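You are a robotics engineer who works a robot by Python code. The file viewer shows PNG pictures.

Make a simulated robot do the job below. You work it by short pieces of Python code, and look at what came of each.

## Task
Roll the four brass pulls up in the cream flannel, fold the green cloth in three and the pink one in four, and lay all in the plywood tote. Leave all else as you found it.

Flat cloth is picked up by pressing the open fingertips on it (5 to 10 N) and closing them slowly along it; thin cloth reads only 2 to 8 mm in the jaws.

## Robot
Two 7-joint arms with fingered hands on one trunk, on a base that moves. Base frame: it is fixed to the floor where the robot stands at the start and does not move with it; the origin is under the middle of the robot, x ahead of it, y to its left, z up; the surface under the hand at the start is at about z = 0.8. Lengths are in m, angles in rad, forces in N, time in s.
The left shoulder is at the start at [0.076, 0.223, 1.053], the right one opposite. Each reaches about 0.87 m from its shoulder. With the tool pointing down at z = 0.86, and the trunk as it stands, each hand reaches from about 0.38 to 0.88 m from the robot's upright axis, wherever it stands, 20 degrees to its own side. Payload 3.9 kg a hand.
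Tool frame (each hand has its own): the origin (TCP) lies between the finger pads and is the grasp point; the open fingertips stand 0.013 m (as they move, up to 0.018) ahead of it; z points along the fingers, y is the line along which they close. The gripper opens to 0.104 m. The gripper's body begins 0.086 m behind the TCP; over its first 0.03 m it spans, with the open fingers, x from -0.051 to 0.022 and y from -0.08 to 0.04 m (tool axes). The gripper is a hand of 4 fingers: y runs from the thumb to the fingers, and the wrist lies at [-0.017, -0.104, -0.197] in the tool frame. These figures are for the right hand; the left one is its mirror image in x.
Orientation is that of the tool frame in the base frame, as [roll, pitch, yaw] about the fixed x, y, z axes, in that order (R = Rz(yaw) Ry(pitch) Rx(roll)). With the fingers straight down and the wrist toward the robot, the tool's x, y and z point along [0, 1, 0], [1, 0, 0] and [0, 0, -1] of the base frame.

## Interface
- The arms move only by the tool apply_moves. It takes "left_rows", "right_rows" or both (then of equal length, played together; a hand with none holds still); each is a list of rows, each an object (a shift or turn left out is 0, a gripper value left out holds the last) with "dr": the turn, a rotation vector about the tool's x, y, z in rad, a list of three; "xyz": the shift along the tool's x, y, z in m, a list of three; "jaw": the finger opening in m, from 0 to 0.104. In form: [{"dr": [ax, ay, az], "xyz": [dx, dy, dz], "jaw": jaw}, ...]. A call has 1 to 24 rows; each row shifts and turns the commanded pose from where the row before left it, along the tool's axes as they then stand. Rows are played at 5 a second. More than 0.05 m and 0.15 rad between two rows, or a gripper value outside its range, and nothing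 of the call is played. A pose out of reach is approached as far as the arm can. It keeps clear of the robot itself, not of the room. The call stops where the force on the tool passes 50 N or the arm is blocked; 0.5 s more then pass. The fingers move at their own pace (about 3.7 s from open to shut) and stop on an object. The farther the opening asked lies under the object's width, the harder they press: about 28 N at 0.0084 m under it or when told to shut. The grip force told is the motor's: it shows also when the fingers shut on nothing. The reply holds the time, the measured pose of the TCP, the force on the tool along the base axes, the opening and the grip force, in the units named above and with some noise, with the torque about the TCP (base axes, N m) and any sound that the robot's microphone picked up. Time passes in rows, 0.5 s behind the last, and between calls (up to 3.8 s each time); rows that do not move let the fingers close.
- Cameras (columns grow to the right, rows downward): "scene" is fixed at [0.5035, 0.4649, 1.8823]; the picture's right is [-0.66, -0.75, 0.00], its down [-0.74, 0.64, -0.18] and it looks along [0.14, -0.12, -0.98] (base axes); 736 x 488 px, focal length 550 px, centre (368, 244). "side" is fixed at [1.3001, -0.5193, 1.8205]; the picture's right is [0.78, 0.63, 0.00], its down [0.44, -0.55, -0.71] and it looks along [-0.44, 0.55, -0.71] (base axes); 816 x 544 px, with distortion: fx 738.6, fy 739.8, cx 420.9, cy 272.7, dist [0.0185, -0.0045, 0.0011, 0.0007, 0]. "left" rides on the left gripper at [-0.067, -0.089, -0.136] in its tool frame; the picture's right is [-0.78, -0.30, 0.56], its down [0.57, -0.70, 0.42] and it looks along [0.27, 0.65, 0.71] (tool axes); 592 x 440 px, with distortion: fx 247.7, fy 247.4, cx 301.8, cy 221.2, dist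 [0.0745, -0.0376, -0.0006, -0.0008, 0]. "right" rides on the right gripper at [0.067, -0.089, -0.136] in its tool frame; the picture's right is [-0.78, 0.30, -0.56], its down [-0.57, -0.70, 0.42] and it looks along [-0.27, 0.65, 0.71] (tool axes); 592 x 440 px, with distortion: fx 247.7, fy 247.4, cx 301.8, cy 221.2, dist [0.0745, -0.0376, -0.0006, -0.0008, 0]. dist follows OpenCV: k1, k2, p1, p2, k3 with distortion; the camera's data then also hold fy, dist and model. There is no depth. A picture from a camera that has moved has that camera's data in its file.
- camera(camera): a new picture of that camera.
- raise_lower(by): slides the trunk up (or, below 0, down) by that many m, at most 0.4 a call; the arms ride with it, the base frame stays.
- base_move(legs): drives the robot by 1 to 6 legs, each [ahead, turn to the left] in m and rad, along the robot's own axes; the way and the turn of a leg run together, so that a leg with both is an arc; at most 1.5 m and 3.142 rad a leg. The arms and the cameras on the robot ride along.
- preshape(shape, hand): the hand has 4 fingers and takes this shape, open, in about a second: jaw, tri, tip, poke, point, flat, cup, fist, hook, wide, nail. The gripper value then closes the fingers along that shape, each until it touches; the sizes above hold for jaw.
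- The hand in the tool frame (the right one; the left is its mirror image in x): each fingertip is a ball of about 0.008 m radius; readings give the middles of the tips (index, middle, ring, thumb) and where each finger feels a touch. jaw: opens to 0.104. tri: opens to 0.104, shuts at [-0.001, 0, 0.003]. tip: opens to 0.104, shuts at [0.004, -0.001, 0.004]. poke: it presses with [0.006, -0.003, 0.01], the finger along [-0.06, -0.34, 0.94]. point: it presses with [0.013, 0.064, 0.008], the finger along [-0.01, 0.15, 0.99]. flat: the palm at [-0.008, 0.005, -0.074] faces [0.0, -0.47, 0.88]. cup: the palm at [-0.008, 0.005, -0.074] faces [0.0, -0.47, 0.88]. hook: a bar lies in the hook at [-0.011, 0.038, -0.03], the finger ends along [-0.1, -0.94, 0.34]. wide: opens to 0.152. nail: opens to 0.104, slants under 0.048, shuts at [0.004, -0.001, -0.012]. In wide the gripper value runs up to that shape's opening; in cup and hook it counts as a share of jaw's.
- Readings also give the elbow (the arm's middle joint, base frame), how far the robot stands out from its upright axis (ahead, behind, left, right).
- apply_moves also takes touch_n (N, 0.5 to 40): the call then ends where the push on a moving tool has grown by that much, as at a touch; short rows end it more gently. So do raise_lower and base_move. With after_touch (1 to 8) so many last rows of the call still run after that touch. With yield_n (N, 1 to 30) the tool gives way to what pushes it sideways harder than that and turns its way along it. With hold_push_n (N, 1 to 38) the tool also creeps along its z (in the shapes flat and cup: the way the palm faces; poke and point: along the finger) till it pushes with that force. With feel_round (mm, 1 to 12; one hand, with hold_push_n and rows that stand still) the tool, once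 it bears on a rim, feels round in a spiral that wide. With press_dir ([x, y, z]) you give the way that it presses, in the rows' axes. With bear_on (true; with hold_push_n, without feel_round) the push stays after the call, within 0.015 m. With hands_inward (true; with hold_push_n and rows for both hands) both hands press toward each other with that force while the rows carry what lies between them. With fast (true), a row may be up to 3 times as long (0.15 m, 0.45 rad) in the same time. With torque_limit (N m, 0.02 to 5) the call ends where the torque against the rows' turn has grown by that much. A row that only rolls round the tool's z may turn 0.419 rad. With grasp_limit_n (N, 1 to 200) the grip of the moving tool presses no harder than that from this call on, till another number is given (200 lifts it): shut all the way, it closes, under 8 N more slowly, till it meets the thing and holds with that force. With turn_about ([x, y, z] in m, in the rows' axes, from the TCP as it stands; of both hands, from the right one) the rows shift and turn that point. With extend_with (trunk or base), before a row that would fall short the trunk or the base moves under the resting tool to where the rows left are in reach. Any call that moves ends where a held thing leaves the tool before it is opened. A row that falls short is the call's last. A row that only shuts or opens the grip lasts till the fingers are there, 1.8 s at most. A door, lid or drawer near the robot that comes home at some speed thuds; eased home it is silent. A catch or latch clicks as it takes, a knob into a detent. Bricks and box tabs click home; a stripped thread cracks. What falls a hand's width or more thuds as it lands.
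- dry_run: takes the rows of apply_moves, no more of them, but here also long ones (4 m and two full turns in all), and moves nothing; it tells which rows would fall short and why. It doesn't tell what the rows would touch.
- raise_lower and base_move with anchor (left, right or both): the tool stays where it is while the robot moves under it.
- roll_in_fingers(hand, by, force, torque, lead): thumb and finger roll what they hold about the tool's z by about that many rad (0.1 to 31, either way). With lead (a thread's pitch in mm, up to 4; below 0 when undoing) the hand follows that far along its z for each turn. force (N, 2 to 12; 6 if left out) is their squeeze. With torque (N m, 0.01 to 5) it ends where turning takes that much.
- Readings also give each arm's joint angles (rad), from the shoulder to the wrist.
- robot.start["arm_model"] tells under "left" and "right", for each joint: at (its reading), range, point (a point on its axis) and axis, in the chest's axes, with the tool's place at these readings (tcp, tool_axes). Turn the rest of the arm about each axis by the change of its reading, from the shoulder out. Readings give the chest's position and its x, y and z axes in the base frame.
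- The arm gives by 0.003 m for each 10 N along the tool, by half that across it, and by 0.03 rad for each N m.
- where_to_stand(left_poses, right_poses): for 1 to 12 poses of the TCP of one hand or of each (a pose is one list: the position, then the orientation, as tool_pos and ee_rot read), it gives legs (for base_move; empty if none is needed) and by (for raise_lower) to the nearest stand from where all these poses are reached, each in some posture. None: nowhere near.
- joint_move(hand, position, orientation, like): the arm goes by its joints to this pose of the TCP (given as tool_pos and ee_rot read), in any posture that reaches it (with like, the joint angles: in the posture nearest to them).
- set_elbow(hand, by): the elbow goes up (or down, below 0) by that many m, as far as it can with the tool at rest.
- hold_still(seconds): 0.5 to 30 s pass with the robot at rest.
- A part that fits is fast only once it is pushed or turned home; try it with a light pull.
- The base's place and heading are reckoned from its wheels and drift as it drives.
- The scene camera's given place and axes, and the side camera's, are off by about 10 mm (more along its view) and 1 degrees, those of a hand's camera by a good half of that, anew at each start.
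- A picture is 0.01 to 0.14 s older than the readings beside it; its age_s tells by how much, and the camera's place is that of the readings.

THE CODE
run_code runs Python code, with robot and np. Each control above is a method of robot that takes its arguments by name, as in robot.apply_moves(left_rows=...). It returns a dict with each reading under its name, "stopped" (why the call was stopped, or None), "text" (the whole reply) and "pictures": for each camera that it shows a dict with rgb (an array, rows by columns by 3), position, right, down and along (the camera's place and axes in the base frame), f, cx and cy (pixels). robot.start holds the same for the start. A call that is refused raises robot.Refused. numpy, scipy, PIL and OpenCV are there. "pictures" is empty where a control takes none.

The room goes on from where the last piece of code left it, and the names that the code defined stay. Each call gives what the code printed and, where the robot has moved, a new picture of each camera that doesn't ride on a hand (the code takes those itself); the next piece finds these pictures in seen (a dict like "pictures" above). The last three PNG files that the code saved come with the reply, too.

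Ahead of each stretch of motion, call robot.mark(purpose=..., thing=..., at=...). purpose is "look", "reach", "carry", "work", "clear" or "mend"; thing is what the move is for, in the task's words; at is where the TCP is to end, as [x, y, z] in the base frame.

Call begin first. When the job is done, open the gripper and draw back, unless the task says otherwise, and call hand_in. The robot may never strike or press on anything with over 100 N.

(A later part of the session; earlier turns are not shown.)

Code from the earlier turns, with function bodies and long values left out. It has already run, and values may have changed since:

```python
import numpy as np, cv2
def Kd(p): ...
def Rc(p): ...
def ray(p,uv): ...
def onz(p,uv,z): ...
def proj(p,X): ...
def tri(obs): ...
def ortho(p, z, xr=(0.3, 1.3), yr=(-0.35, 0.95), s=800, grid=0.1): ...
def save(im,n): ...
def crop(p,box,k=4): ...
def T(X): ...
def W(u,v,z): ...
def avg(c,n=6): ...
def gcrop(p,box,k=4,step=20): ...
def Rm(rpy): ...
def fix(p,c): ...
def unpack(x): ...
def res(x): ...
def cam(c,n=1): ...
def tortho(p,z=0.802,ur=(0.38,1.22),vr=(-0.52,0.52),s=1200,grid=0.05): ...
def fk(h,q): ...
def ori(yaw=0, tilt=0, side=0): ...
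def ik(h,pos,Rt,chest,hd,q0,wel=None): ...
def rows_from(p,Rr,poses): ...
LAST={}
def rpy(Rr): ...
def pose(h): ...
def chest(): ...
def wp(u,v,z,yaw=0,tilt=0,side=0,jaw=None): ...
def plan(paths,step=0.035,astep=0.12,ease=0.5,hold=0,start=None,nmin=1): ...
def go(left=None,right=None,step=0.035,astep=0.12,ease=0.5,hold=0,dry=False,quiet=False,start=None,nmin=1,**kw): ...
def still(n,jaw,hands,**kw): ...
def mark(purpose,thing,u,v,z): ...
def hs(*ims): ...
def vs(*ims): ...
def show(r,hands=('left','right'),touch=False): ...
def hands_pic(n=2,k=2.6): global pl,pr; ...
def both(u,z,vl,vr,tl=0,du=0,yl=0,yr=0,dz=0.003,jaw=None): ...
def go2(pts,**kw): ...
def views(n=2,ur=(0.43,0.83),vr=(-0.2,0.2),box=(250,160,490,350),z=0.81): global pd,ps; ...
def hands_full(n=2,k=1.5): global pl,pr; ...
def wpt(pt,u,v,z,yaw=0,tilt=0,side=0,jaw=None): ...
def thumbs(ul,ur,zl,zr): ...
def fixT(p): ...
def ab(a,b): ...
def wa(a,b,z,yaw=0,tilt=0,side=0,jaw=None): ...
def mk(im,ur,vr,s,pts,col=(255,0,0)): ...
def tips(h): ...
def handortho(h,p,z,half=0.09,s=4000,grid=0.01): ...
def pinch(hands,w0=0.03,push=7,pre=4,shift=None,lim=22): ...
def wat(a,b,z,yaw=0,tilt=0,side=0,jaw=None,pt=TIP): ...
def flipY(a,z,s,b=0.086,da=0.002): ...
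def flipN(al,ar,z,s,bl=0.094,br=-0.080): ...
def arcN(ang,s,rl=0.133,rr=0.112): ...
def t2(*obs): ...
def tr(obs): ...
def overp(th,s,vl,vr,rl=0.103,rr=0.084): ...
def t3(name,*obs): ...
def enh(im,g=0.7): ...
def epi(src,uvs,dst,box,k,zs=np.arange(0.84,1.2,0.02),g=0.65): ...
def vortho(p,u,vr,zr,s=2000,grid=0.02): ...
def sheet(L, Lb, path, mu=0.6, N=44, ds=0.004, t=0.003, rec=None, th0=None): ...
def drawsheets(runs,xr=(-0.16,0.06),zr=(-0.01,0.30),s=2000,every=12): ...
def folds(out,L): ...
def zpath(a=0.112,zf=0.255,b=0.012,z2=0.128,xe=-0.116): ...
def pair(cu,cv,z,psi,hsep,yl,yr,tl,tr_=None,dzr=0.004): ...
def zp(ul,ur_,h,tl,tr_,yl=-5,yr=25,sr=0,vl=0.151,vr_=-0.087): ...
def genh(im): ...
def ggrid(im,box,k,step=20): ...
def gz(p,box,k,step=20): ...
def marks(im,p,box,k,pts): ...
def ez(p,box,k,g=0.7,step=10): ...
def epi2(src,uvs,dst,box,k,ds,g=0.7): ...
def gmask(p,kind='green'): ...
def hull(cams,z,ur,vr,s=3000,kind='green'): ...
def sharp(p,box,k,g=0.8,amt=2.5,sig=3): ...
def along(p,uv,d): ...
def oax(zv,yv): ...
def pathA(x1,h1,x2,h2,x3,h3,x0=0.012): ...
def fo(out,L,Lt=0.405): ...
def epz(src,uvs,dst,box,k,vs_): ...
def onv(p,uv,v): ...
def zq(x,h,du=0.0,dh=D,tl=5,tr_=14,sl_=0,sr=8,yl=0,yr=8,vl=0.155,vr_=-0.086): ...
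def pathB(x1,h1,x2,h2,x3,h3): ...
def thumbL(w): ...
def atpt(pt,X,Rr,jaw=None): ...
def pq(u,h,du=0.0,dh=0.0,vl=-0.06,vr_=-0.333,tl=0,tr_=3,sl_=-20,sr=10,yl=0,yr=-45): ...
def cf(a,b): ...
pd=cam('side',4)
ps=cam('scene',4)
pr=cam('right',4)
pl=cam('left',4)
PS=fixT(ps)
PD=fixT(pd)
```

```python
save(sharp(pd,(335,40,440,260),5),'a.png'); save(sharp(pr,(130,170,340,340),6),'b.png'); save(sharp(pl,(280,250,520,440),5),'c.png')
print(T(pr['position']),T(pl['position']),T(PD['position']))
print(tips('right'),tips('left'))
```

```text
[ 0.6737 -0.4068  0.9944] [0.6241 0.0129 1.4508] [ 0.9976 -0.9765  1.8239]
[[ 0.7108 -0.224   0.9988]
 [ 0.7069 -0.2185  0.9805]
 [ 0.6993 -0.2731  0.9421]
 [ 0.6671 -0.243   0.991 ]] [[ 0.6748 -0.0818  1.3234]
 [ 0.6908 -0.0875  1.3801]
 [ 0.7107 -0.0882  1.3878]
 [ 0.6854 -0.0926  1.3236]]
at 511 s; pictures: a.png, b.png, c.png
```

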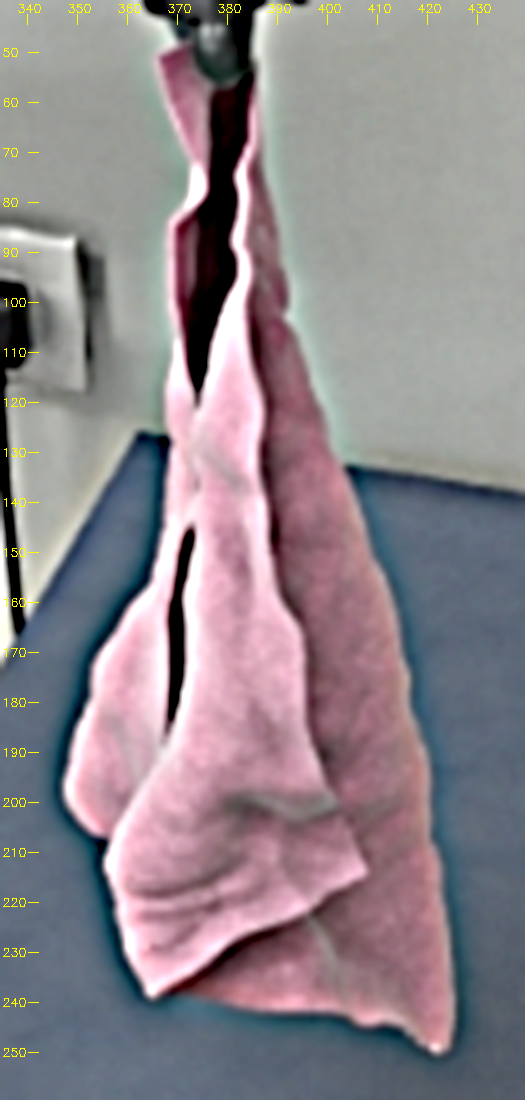

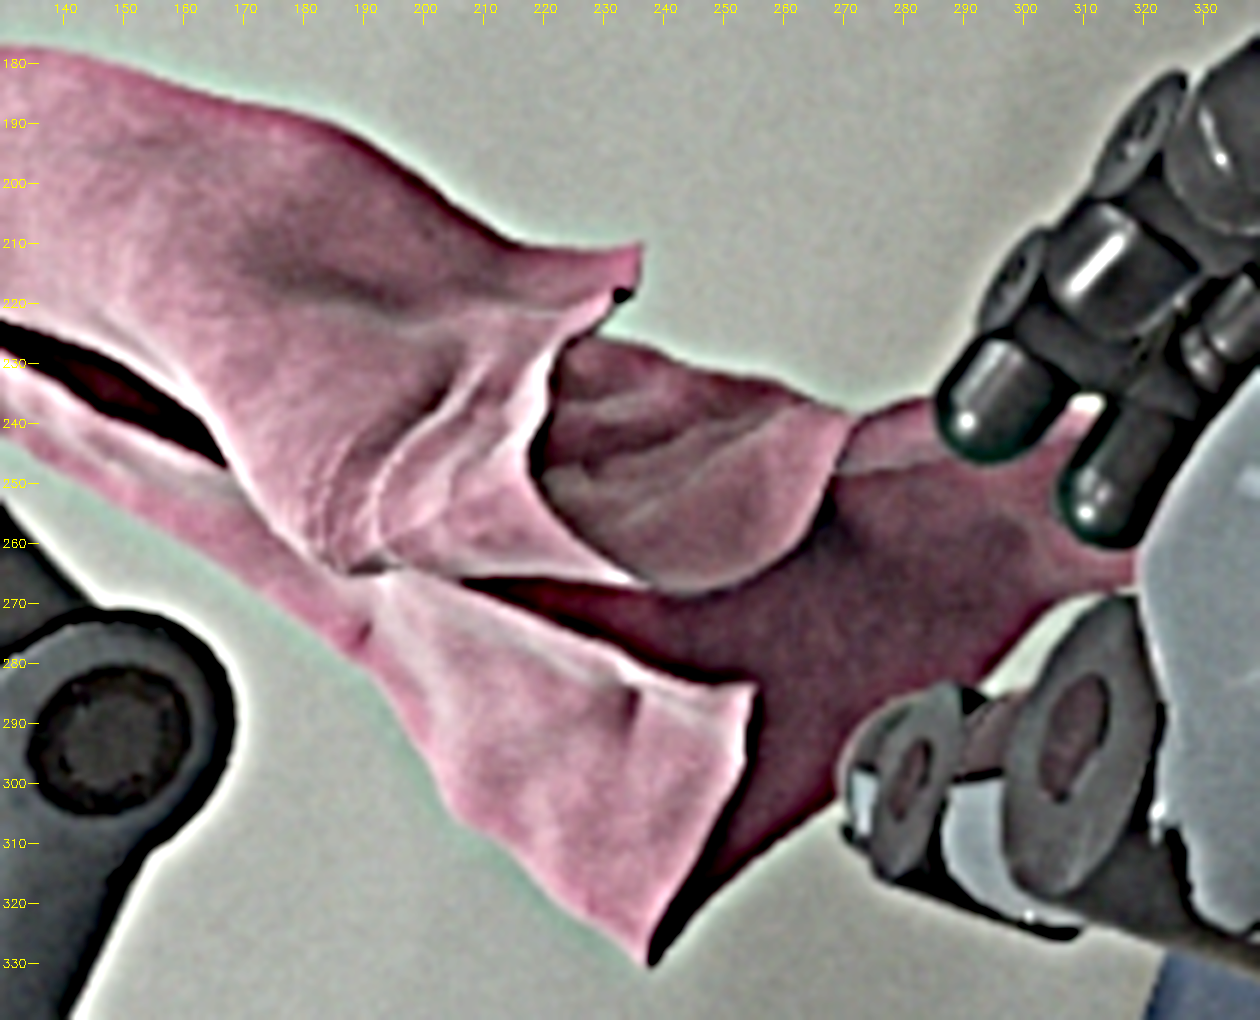

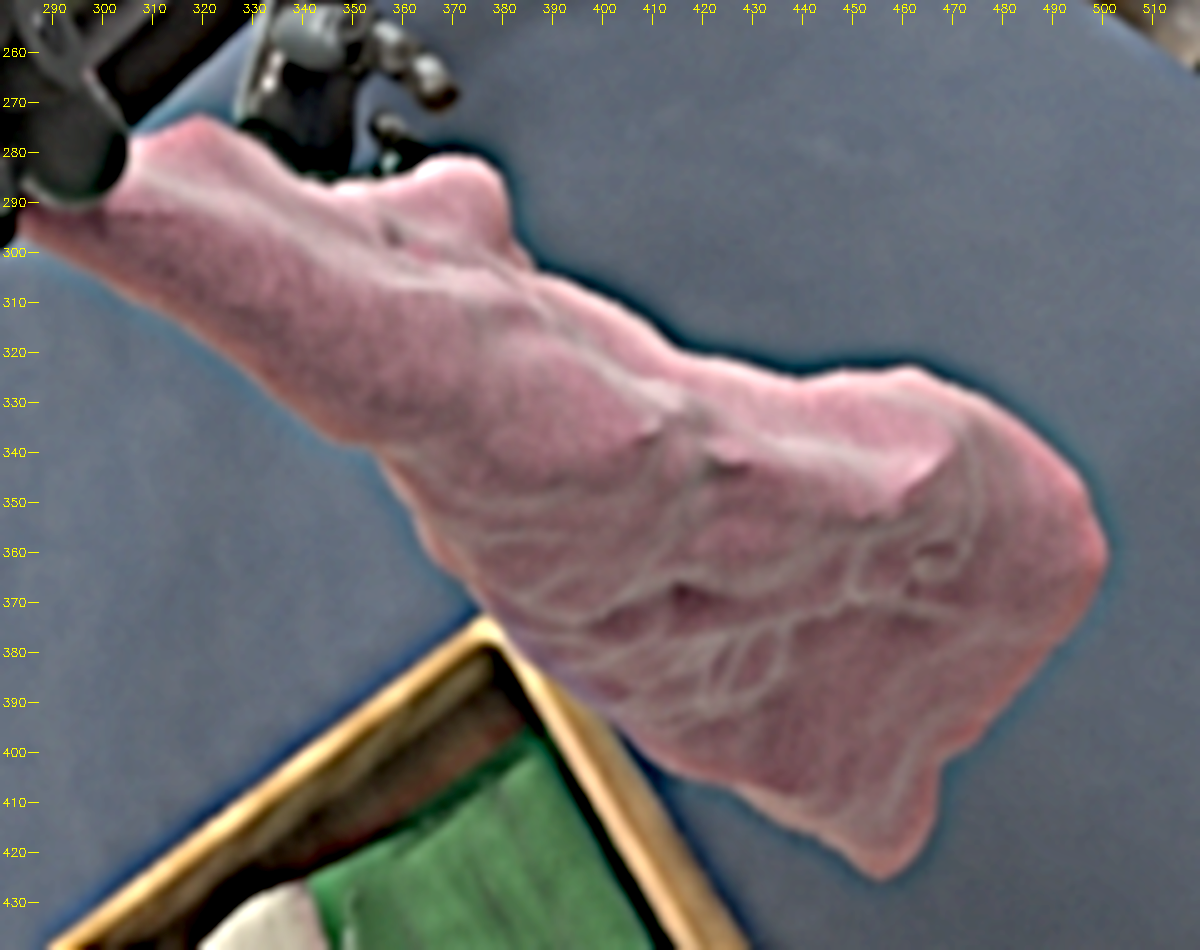

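```python
PL=T(pose('left')[0]); print(PL)
A1=t3('BLtip',(PD,(364.5,238.5)),(pr,(236,267)))
A2=t3('BLfold',(PD,(407,214)),(pr,(236,211)))
A3=t3('BLbend',(PD,(355,211)),(pr,(187,265)))
for A in (A1,A2,A3): print(np.linalg.norm(A-PL))
ds=np.arange(0.20,0.38,0.02)
for uv in [(254.5,284),(238,330),(270,240),(245,268),(200,300)]:
    print(uv,[ (round(d,2),along(pr,uv,d).round(3).tolist(), round(float(np.linalg.norm(along(pr,uv,d)-PL)),3)) for d in (0.22,0.25,0.28,0.31,0.34)])
save(epi2(pr,[(254.5,284),(238,330),(270,240),(245,268),(236,211),(187,265)],PD,(325,150,445,270),8,ds),'a.png')
save(epi2(pr,[(254.5,284),(238,330),(270,240),(245,268),(236,211),(187,265)],pl,(330,250,520,440),5,ds),'b.png')
save(epi2(pr,[(254.5,284),(238,330),(270,240),(245,268),(236,211),(187,265)],PS,(370,50,490,230),6,ds),'c.png')
```

```text
[ 0.6795 -0.0908  1.3242]
BLtip [ 0.6735 -0.1653  1.0384] [0. 0.]
BLfold [ 0.7317 -0.127   1.0723] [0.001 0.001]
BLbend [ 0.6577 -0.1557  1.0832] [0.0008 0.0008]
0.2954113911141546
0.2597862390504932
0.25053592556757215
(254.5, 284) [(0.22, [0.666, -0.188, 1.014], 0.325), (0.25, [0.666, -0.158, 1.017], 0.315), (0.28, [0.664, -0.128, 1.019], 0.307), (0.31, [0.664, -0.098, 1.022], 0.303), (0.34, [0.662, -0.068, 1.025], 0.301)]
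(238, 330) [(0.22, [0.631, -0.192, 1.011], 0.333), (0.25, [0.625, -0.162, 1.013], 0.324), (0.28, [0.619, -0.133, 1.016], 0.317), (0.31, [0.613, -0.104, 1.018], 0.314), (0.34, [0.607, -0.074, 1.02], 0.313)]
(270, 240) [(0.22, [0.705, -0.19, 1.017], 0.324), (0.25, [0.71, -0.161, 1.02], 0.314), (0.28, [0.714, -0.131, 1.023], 0.306), (0.31, [0.718, -0.102, 1.026], 0.301), (0.34, [0.723, -0.072, 1.029], 0.299)]
(245, 268) [(0.22, [0.676, -0.189, 1.027], 0.313), (0.25, [0.676, -0.16, 1.031], 0.301), (0.28, [0.676, -0.13, 1.036], 0.291), (0.31, [0.676, -0.1, 1.04], 0.284), (0.34, [0.676, -0.07, 1.044], 0.281)]
(200, 300) [(0.22, [0.641, -0.196, 1.047], 0.299), (0.25, [0.636, -0.167, 1.054], 0.284), (0.28, [0.632, -0.138, 1.061], 0.271), (0.31, [0.627, -0.109, 1.069], 0.262), (0.34, [0.623, -0.081, 1.076], 0.255)]
at 511 s; pictures: a.png, b.png, c.png
```

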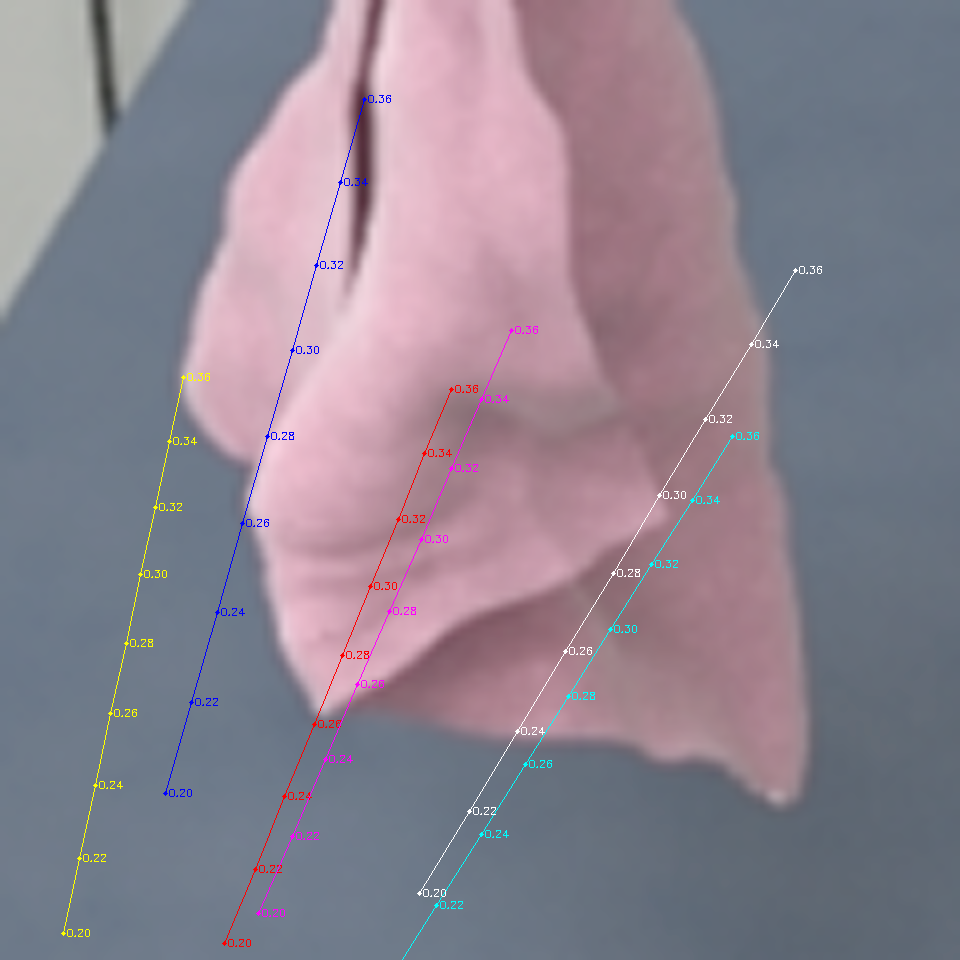

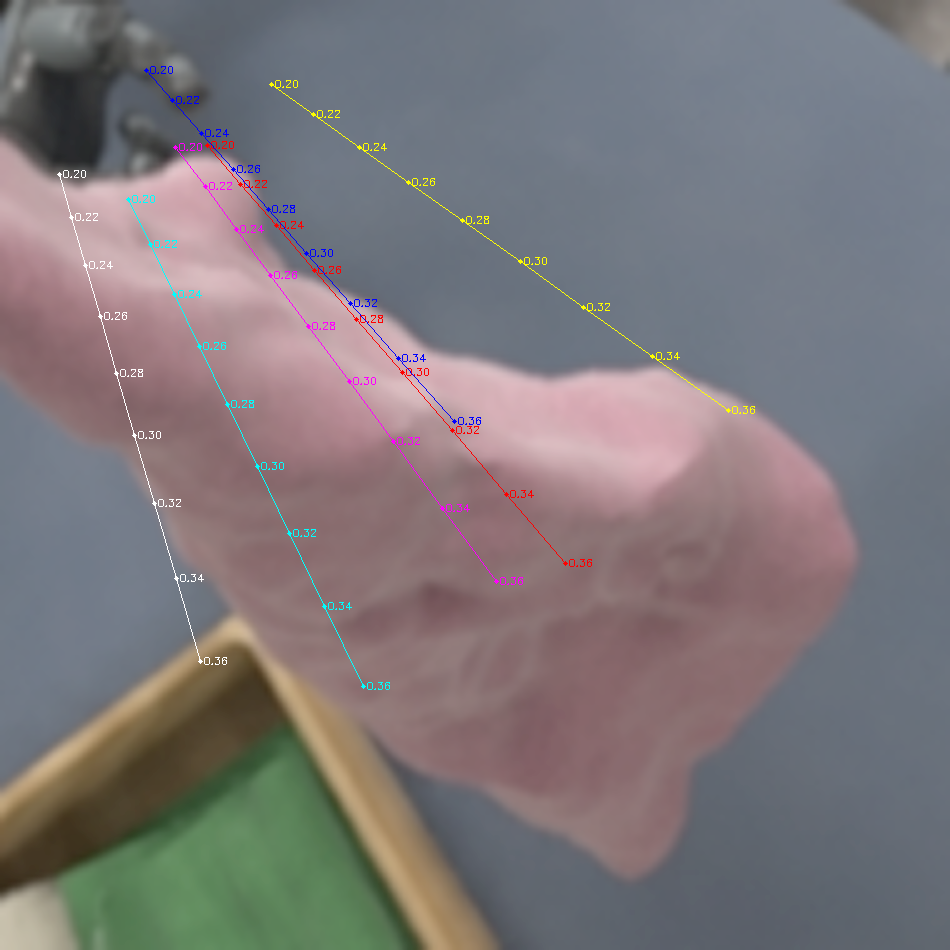

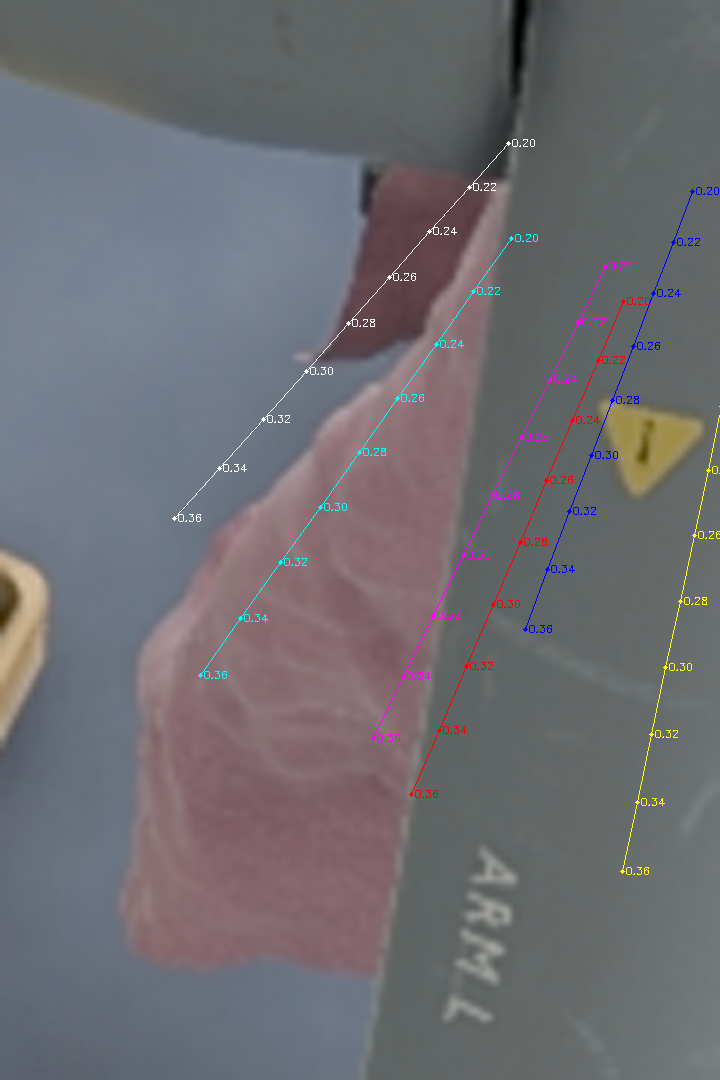

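```python
B=t3('farbottom',(PD,(423,250)),(pl,(456,425))); print(np.linalg.norm(B-PL), proj(pr,W(*B)),proj(PS,W(*B)))
F1=t3('TRfold',(pr,(238,330)),(PD,(349,200))); print(np.linalg.norm(F1-PL))
print(np.round(LAST['right_joint angles'],2)); print([np.round(j['range'],2).tolist() for j in robot.start['arm_model']['right']['joints']] if 'joints' in robot.start['arm_model']['right'] else robot.start['arm_model']['right'].keys())
for yaw,side in [(38,115),(38,125),(45,120),(35,135)]:
    print(yaw,side)
    go(right=[wp(0.68,-0.16,0.99,yaw,0,side),wp(0.654,-0.114,1.035,yaw,0,side)],dry=True)
```

```text
farbottom [0.7227 0.0036 0.8752] [0.0002 0.0002]
0.46084552726483097 [[358.7293 283.8534]] [[386.0235 217.1679]]
TRfold [ 0.6063 -0.0614  1.0205] [0.0019 0.0019]
0.3137774529822053
[ 0.52  0.22  0.14  1.03  2.03 -1.59  0.24]
dict_keys(['at', 'range', 'point', 'axis', 'slides', 'tcp', 'tool_axes'])
38 115
DRY 5 rows: every row is in reach
right fingertips at the last pose, as now bent (base frame): [[0.659, 0.167, 1.045], [0.651, 0.171, 1.027], [0.676, 0.123, 0.985], [0.633, 0.127, 1.036]]
38 125
DRY 6 rows: every row is in reach
right fingertips at the last pose, as now bent (base frame): [[0.66, 0.166, 1.045], [0.65, 0.172, 1.028], [0.667, 0.128, 0.98], [0.633, 0.127, 1.037]]
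45 120
DRY 6 rows: every row is in reach
right fingertips at the last pose, as now bent (base frame): [[0.657, 0.168, 1.045], [0.648, 0.172, 1.028], [0.674, 0.128, 0.982], [0.636, 0.126, 1.037]]
35 135
DRY 7 rows: every row is in reach
right fingertips at the last pose, as now bent (base frame): [[0.663, 0.164, 1.044], [0.651, 0.172, 1.03], [0.658, 0.132, 0.976], [0.633, 0.128, 1.037]]
at 511 s; pictures: scene, side
```

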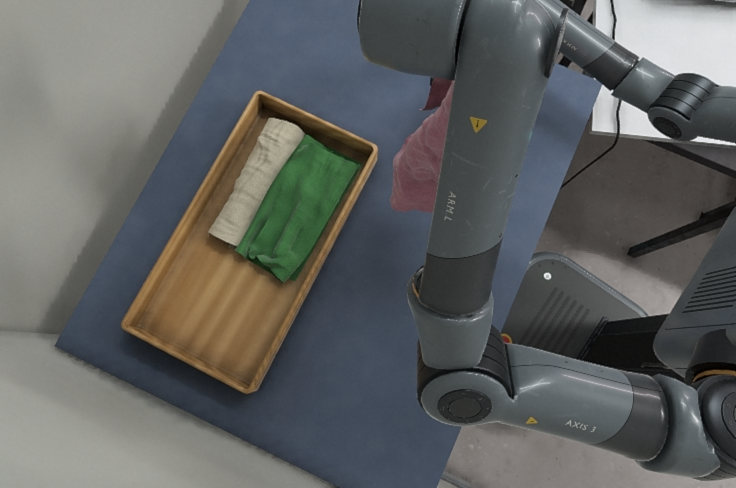

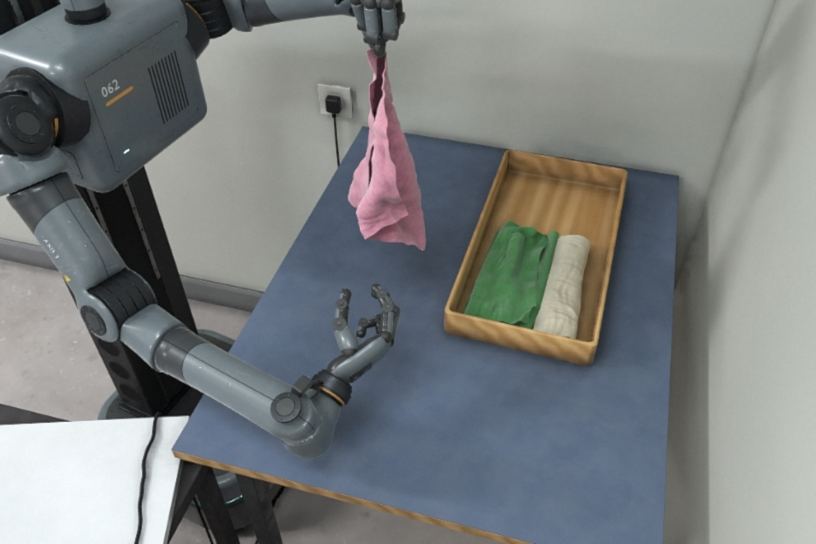

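```python
pr0=pr
mark('reach','pink cloth',0.654,-0.114,1.035)
go(right=[wp(0.681,-0.165,0.990,38,0,115,0.028)],step=0.025,astep=0.08)
pr=cam('right',4); pd=cam('side',4); PD=fixT(pd)
save(sharp(pr,(130,150,380,380),5),'a.png')
save(epi2(pr0,[(254.5,284),(238,330),(270,240),(245,268),(236,211),(187,265)],pr,(130,150,380,380),5,np.arange(0.22,0.38,0.02)),'b.png')
```

```text
t=512.0 stop=
  right T [ 0.6802 -0.1647  0.9897] F [0.7 1.8 0.9] w 0.027 gf 0.0 elb [ 0.38 -0.35  1.02] touch None
at 513 s; pictures: scene, side, a.png, b.png
```

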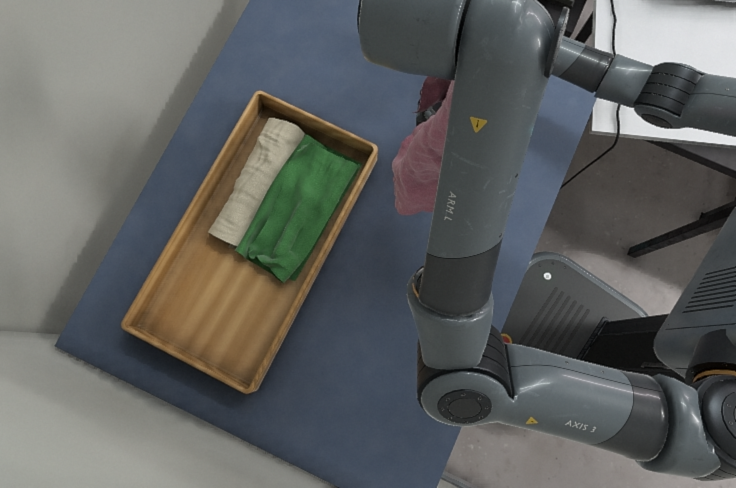

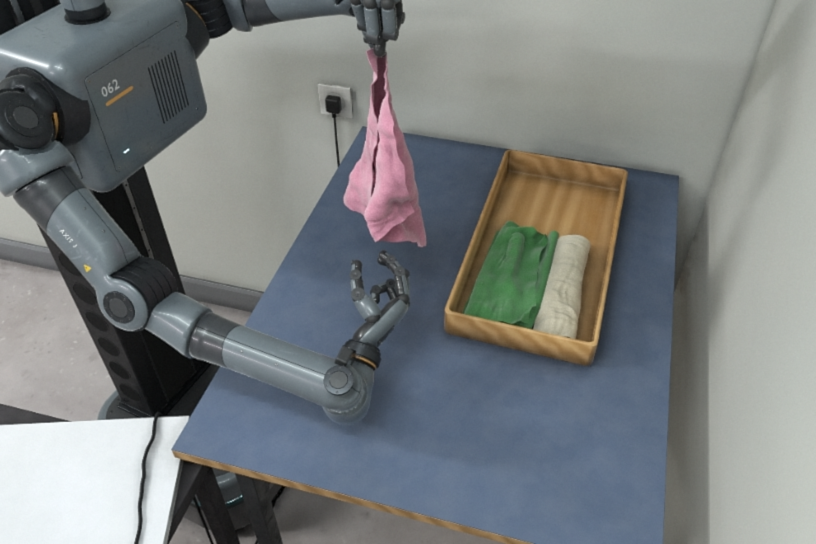

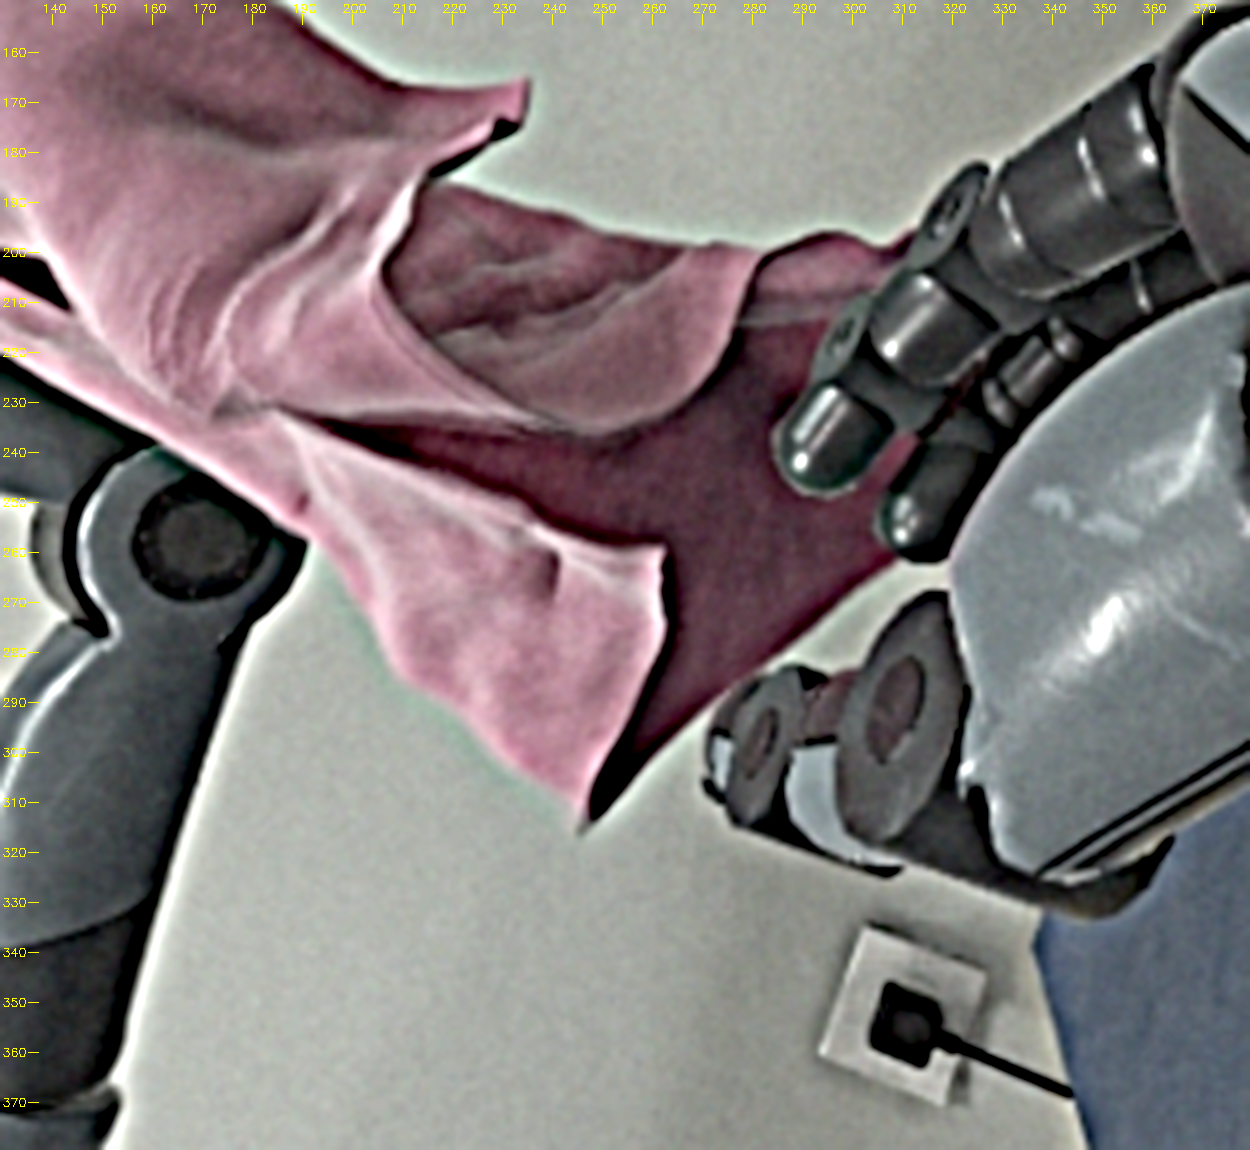

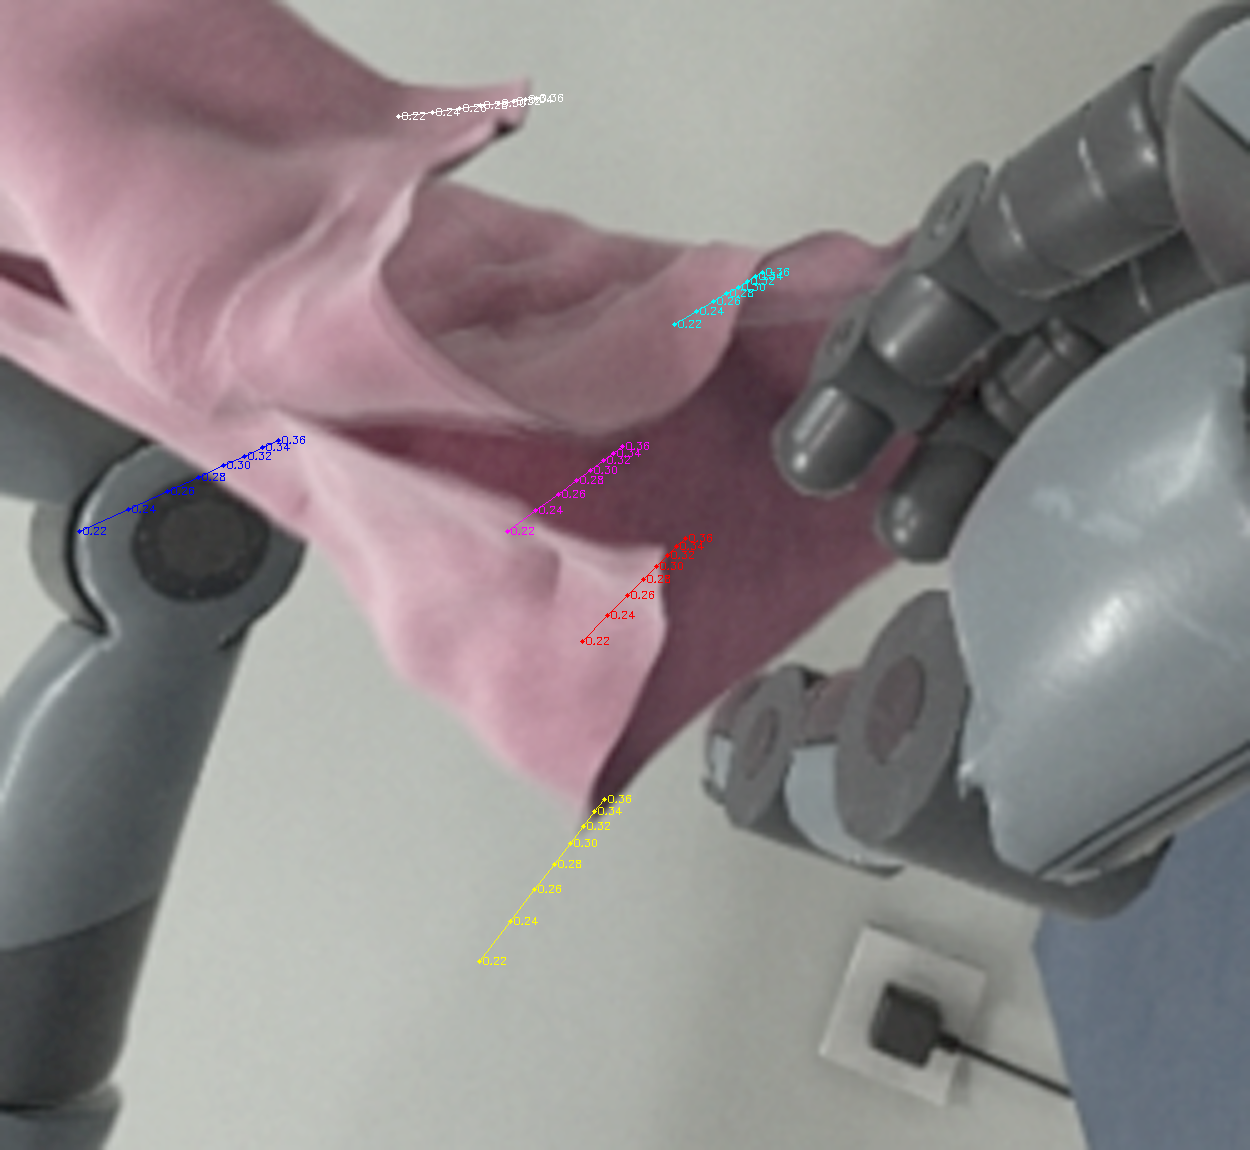

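```python
pr1=pr; PD1=PD
pr=cam('right',4); pd=cam('side',4); PD=fixT(pd); pl=cam('left',4); ps=cam('scene',4); PS=fixT(ps)
save(hs(sharp(pr1,(130,150,330,350),3),sharp(pr,(130,150,330,350),3)),'a.png')
save(hs(sharp(PD1,(335,140,440,270),6),sharp(PD,(335,140,440,270),6)),'b.png')
save(sharp(pl,(280,250,520,440),5),'c.png')
```

```text
at 513 s; pictures: a.png, b.png, c.png
```

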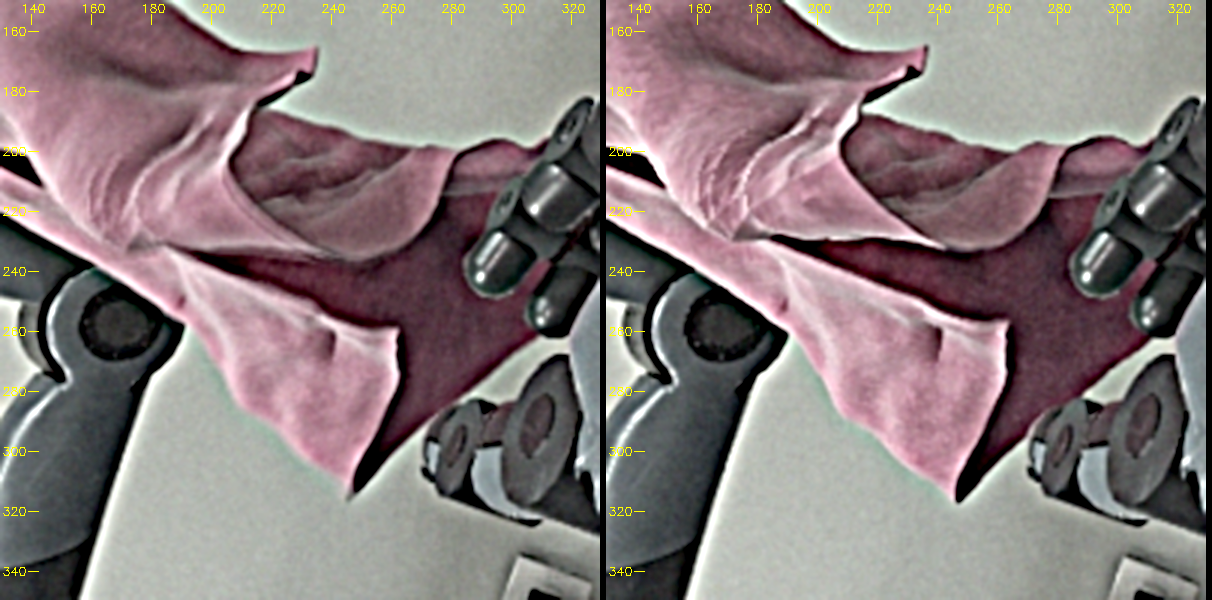

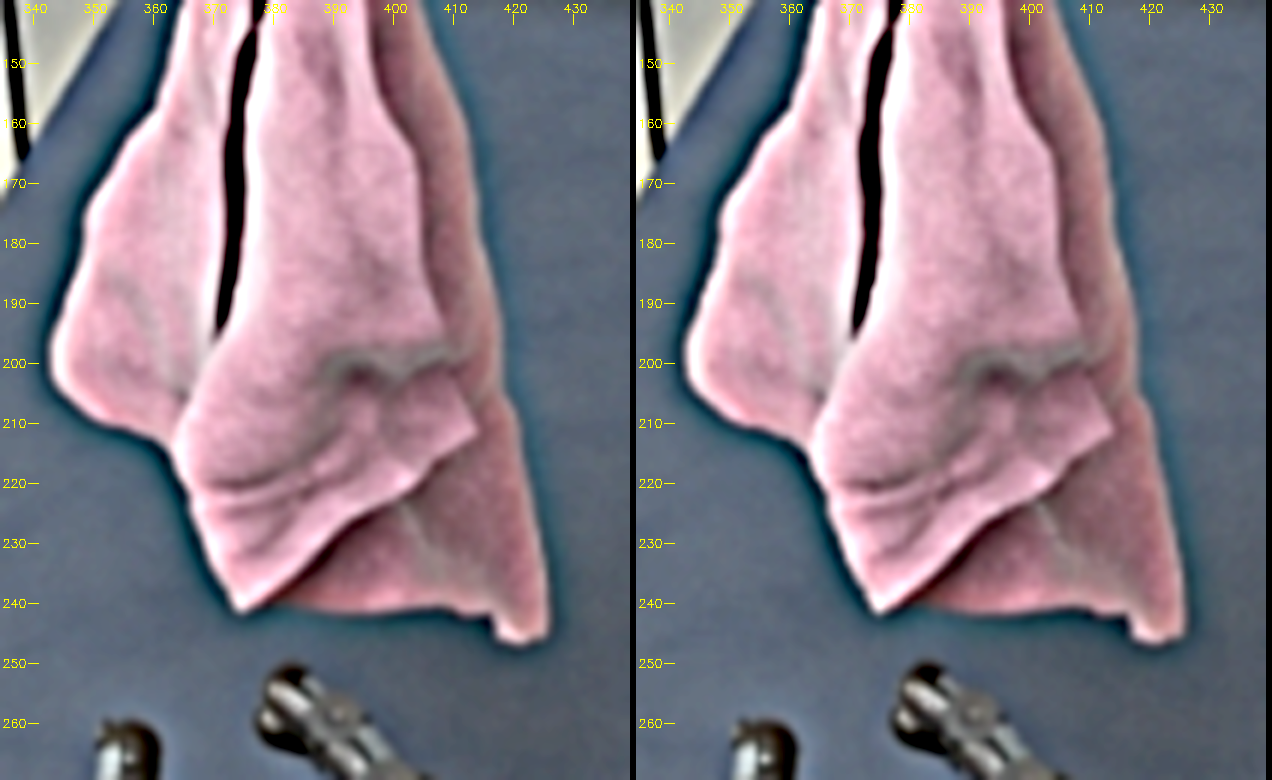

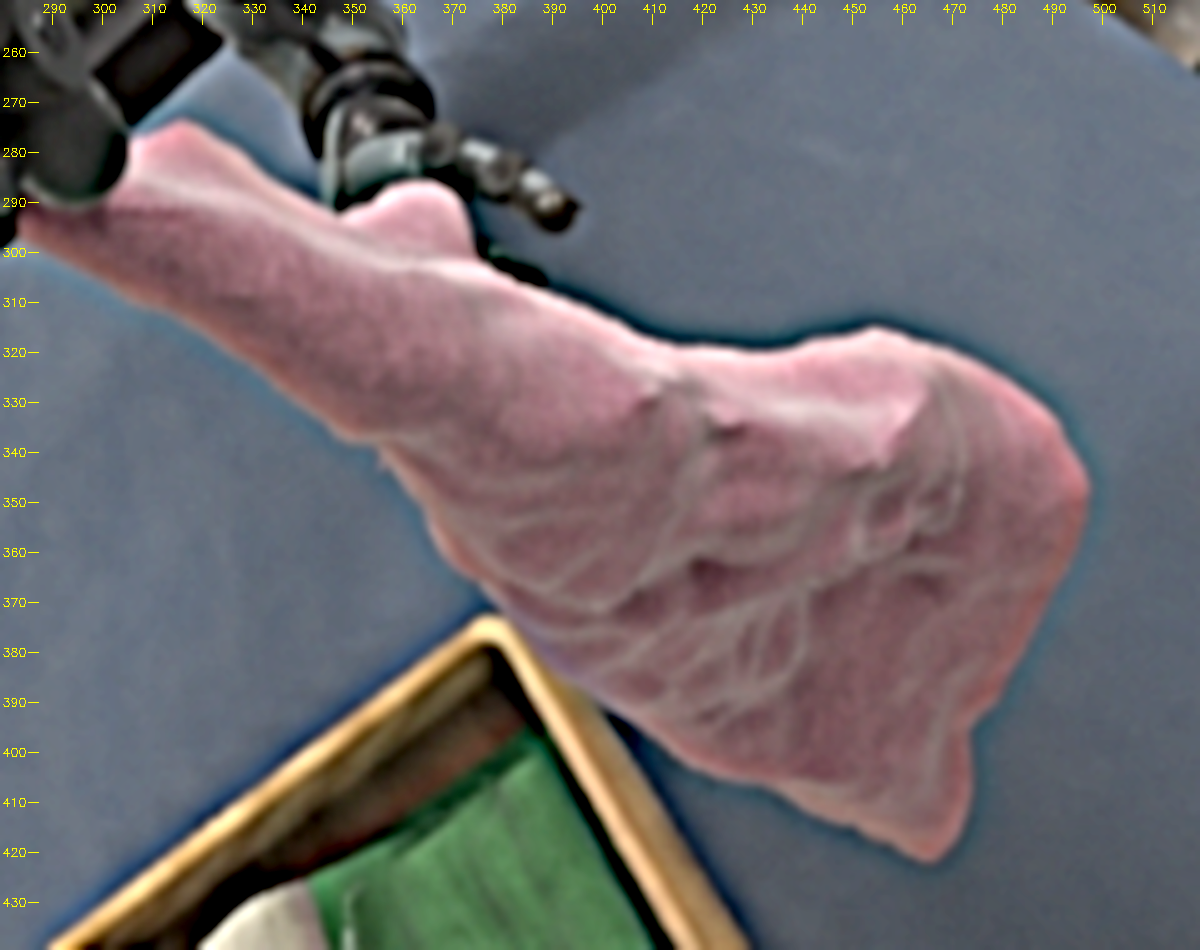

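```python
ims=[];ims2=[]
for i in range(4):
    r=robot.hold_still(seconds=0.8)
    a=cam('right'); b=cam('side')
    ims.append(sharp(a,(150,150,330,350),3)); ims2.append(sharp(b,(335,140,440,270),4))
show(r)
save(vs(hs(*ims[:2]),hs(*ims[2:])),'a.png'); save(hs(*ims2),'b.png')
```

```text
t=516.2 stop=
  left T [ 0.6794 -0.0907  1.3243] F [ 0.6 -0.1 -0.4] w 0.0 gf 12.3 elb [0.55 0.21 1.27] touch None
  right T [ 0.6811 -0.1651  0.9904] F [1.3 1.7 1.2] w 0.027 gf 0.0 elb [ 0.37 -0.35  1.02] touch None
at 516 s; pictures: scene, side, a.png, b.png
```

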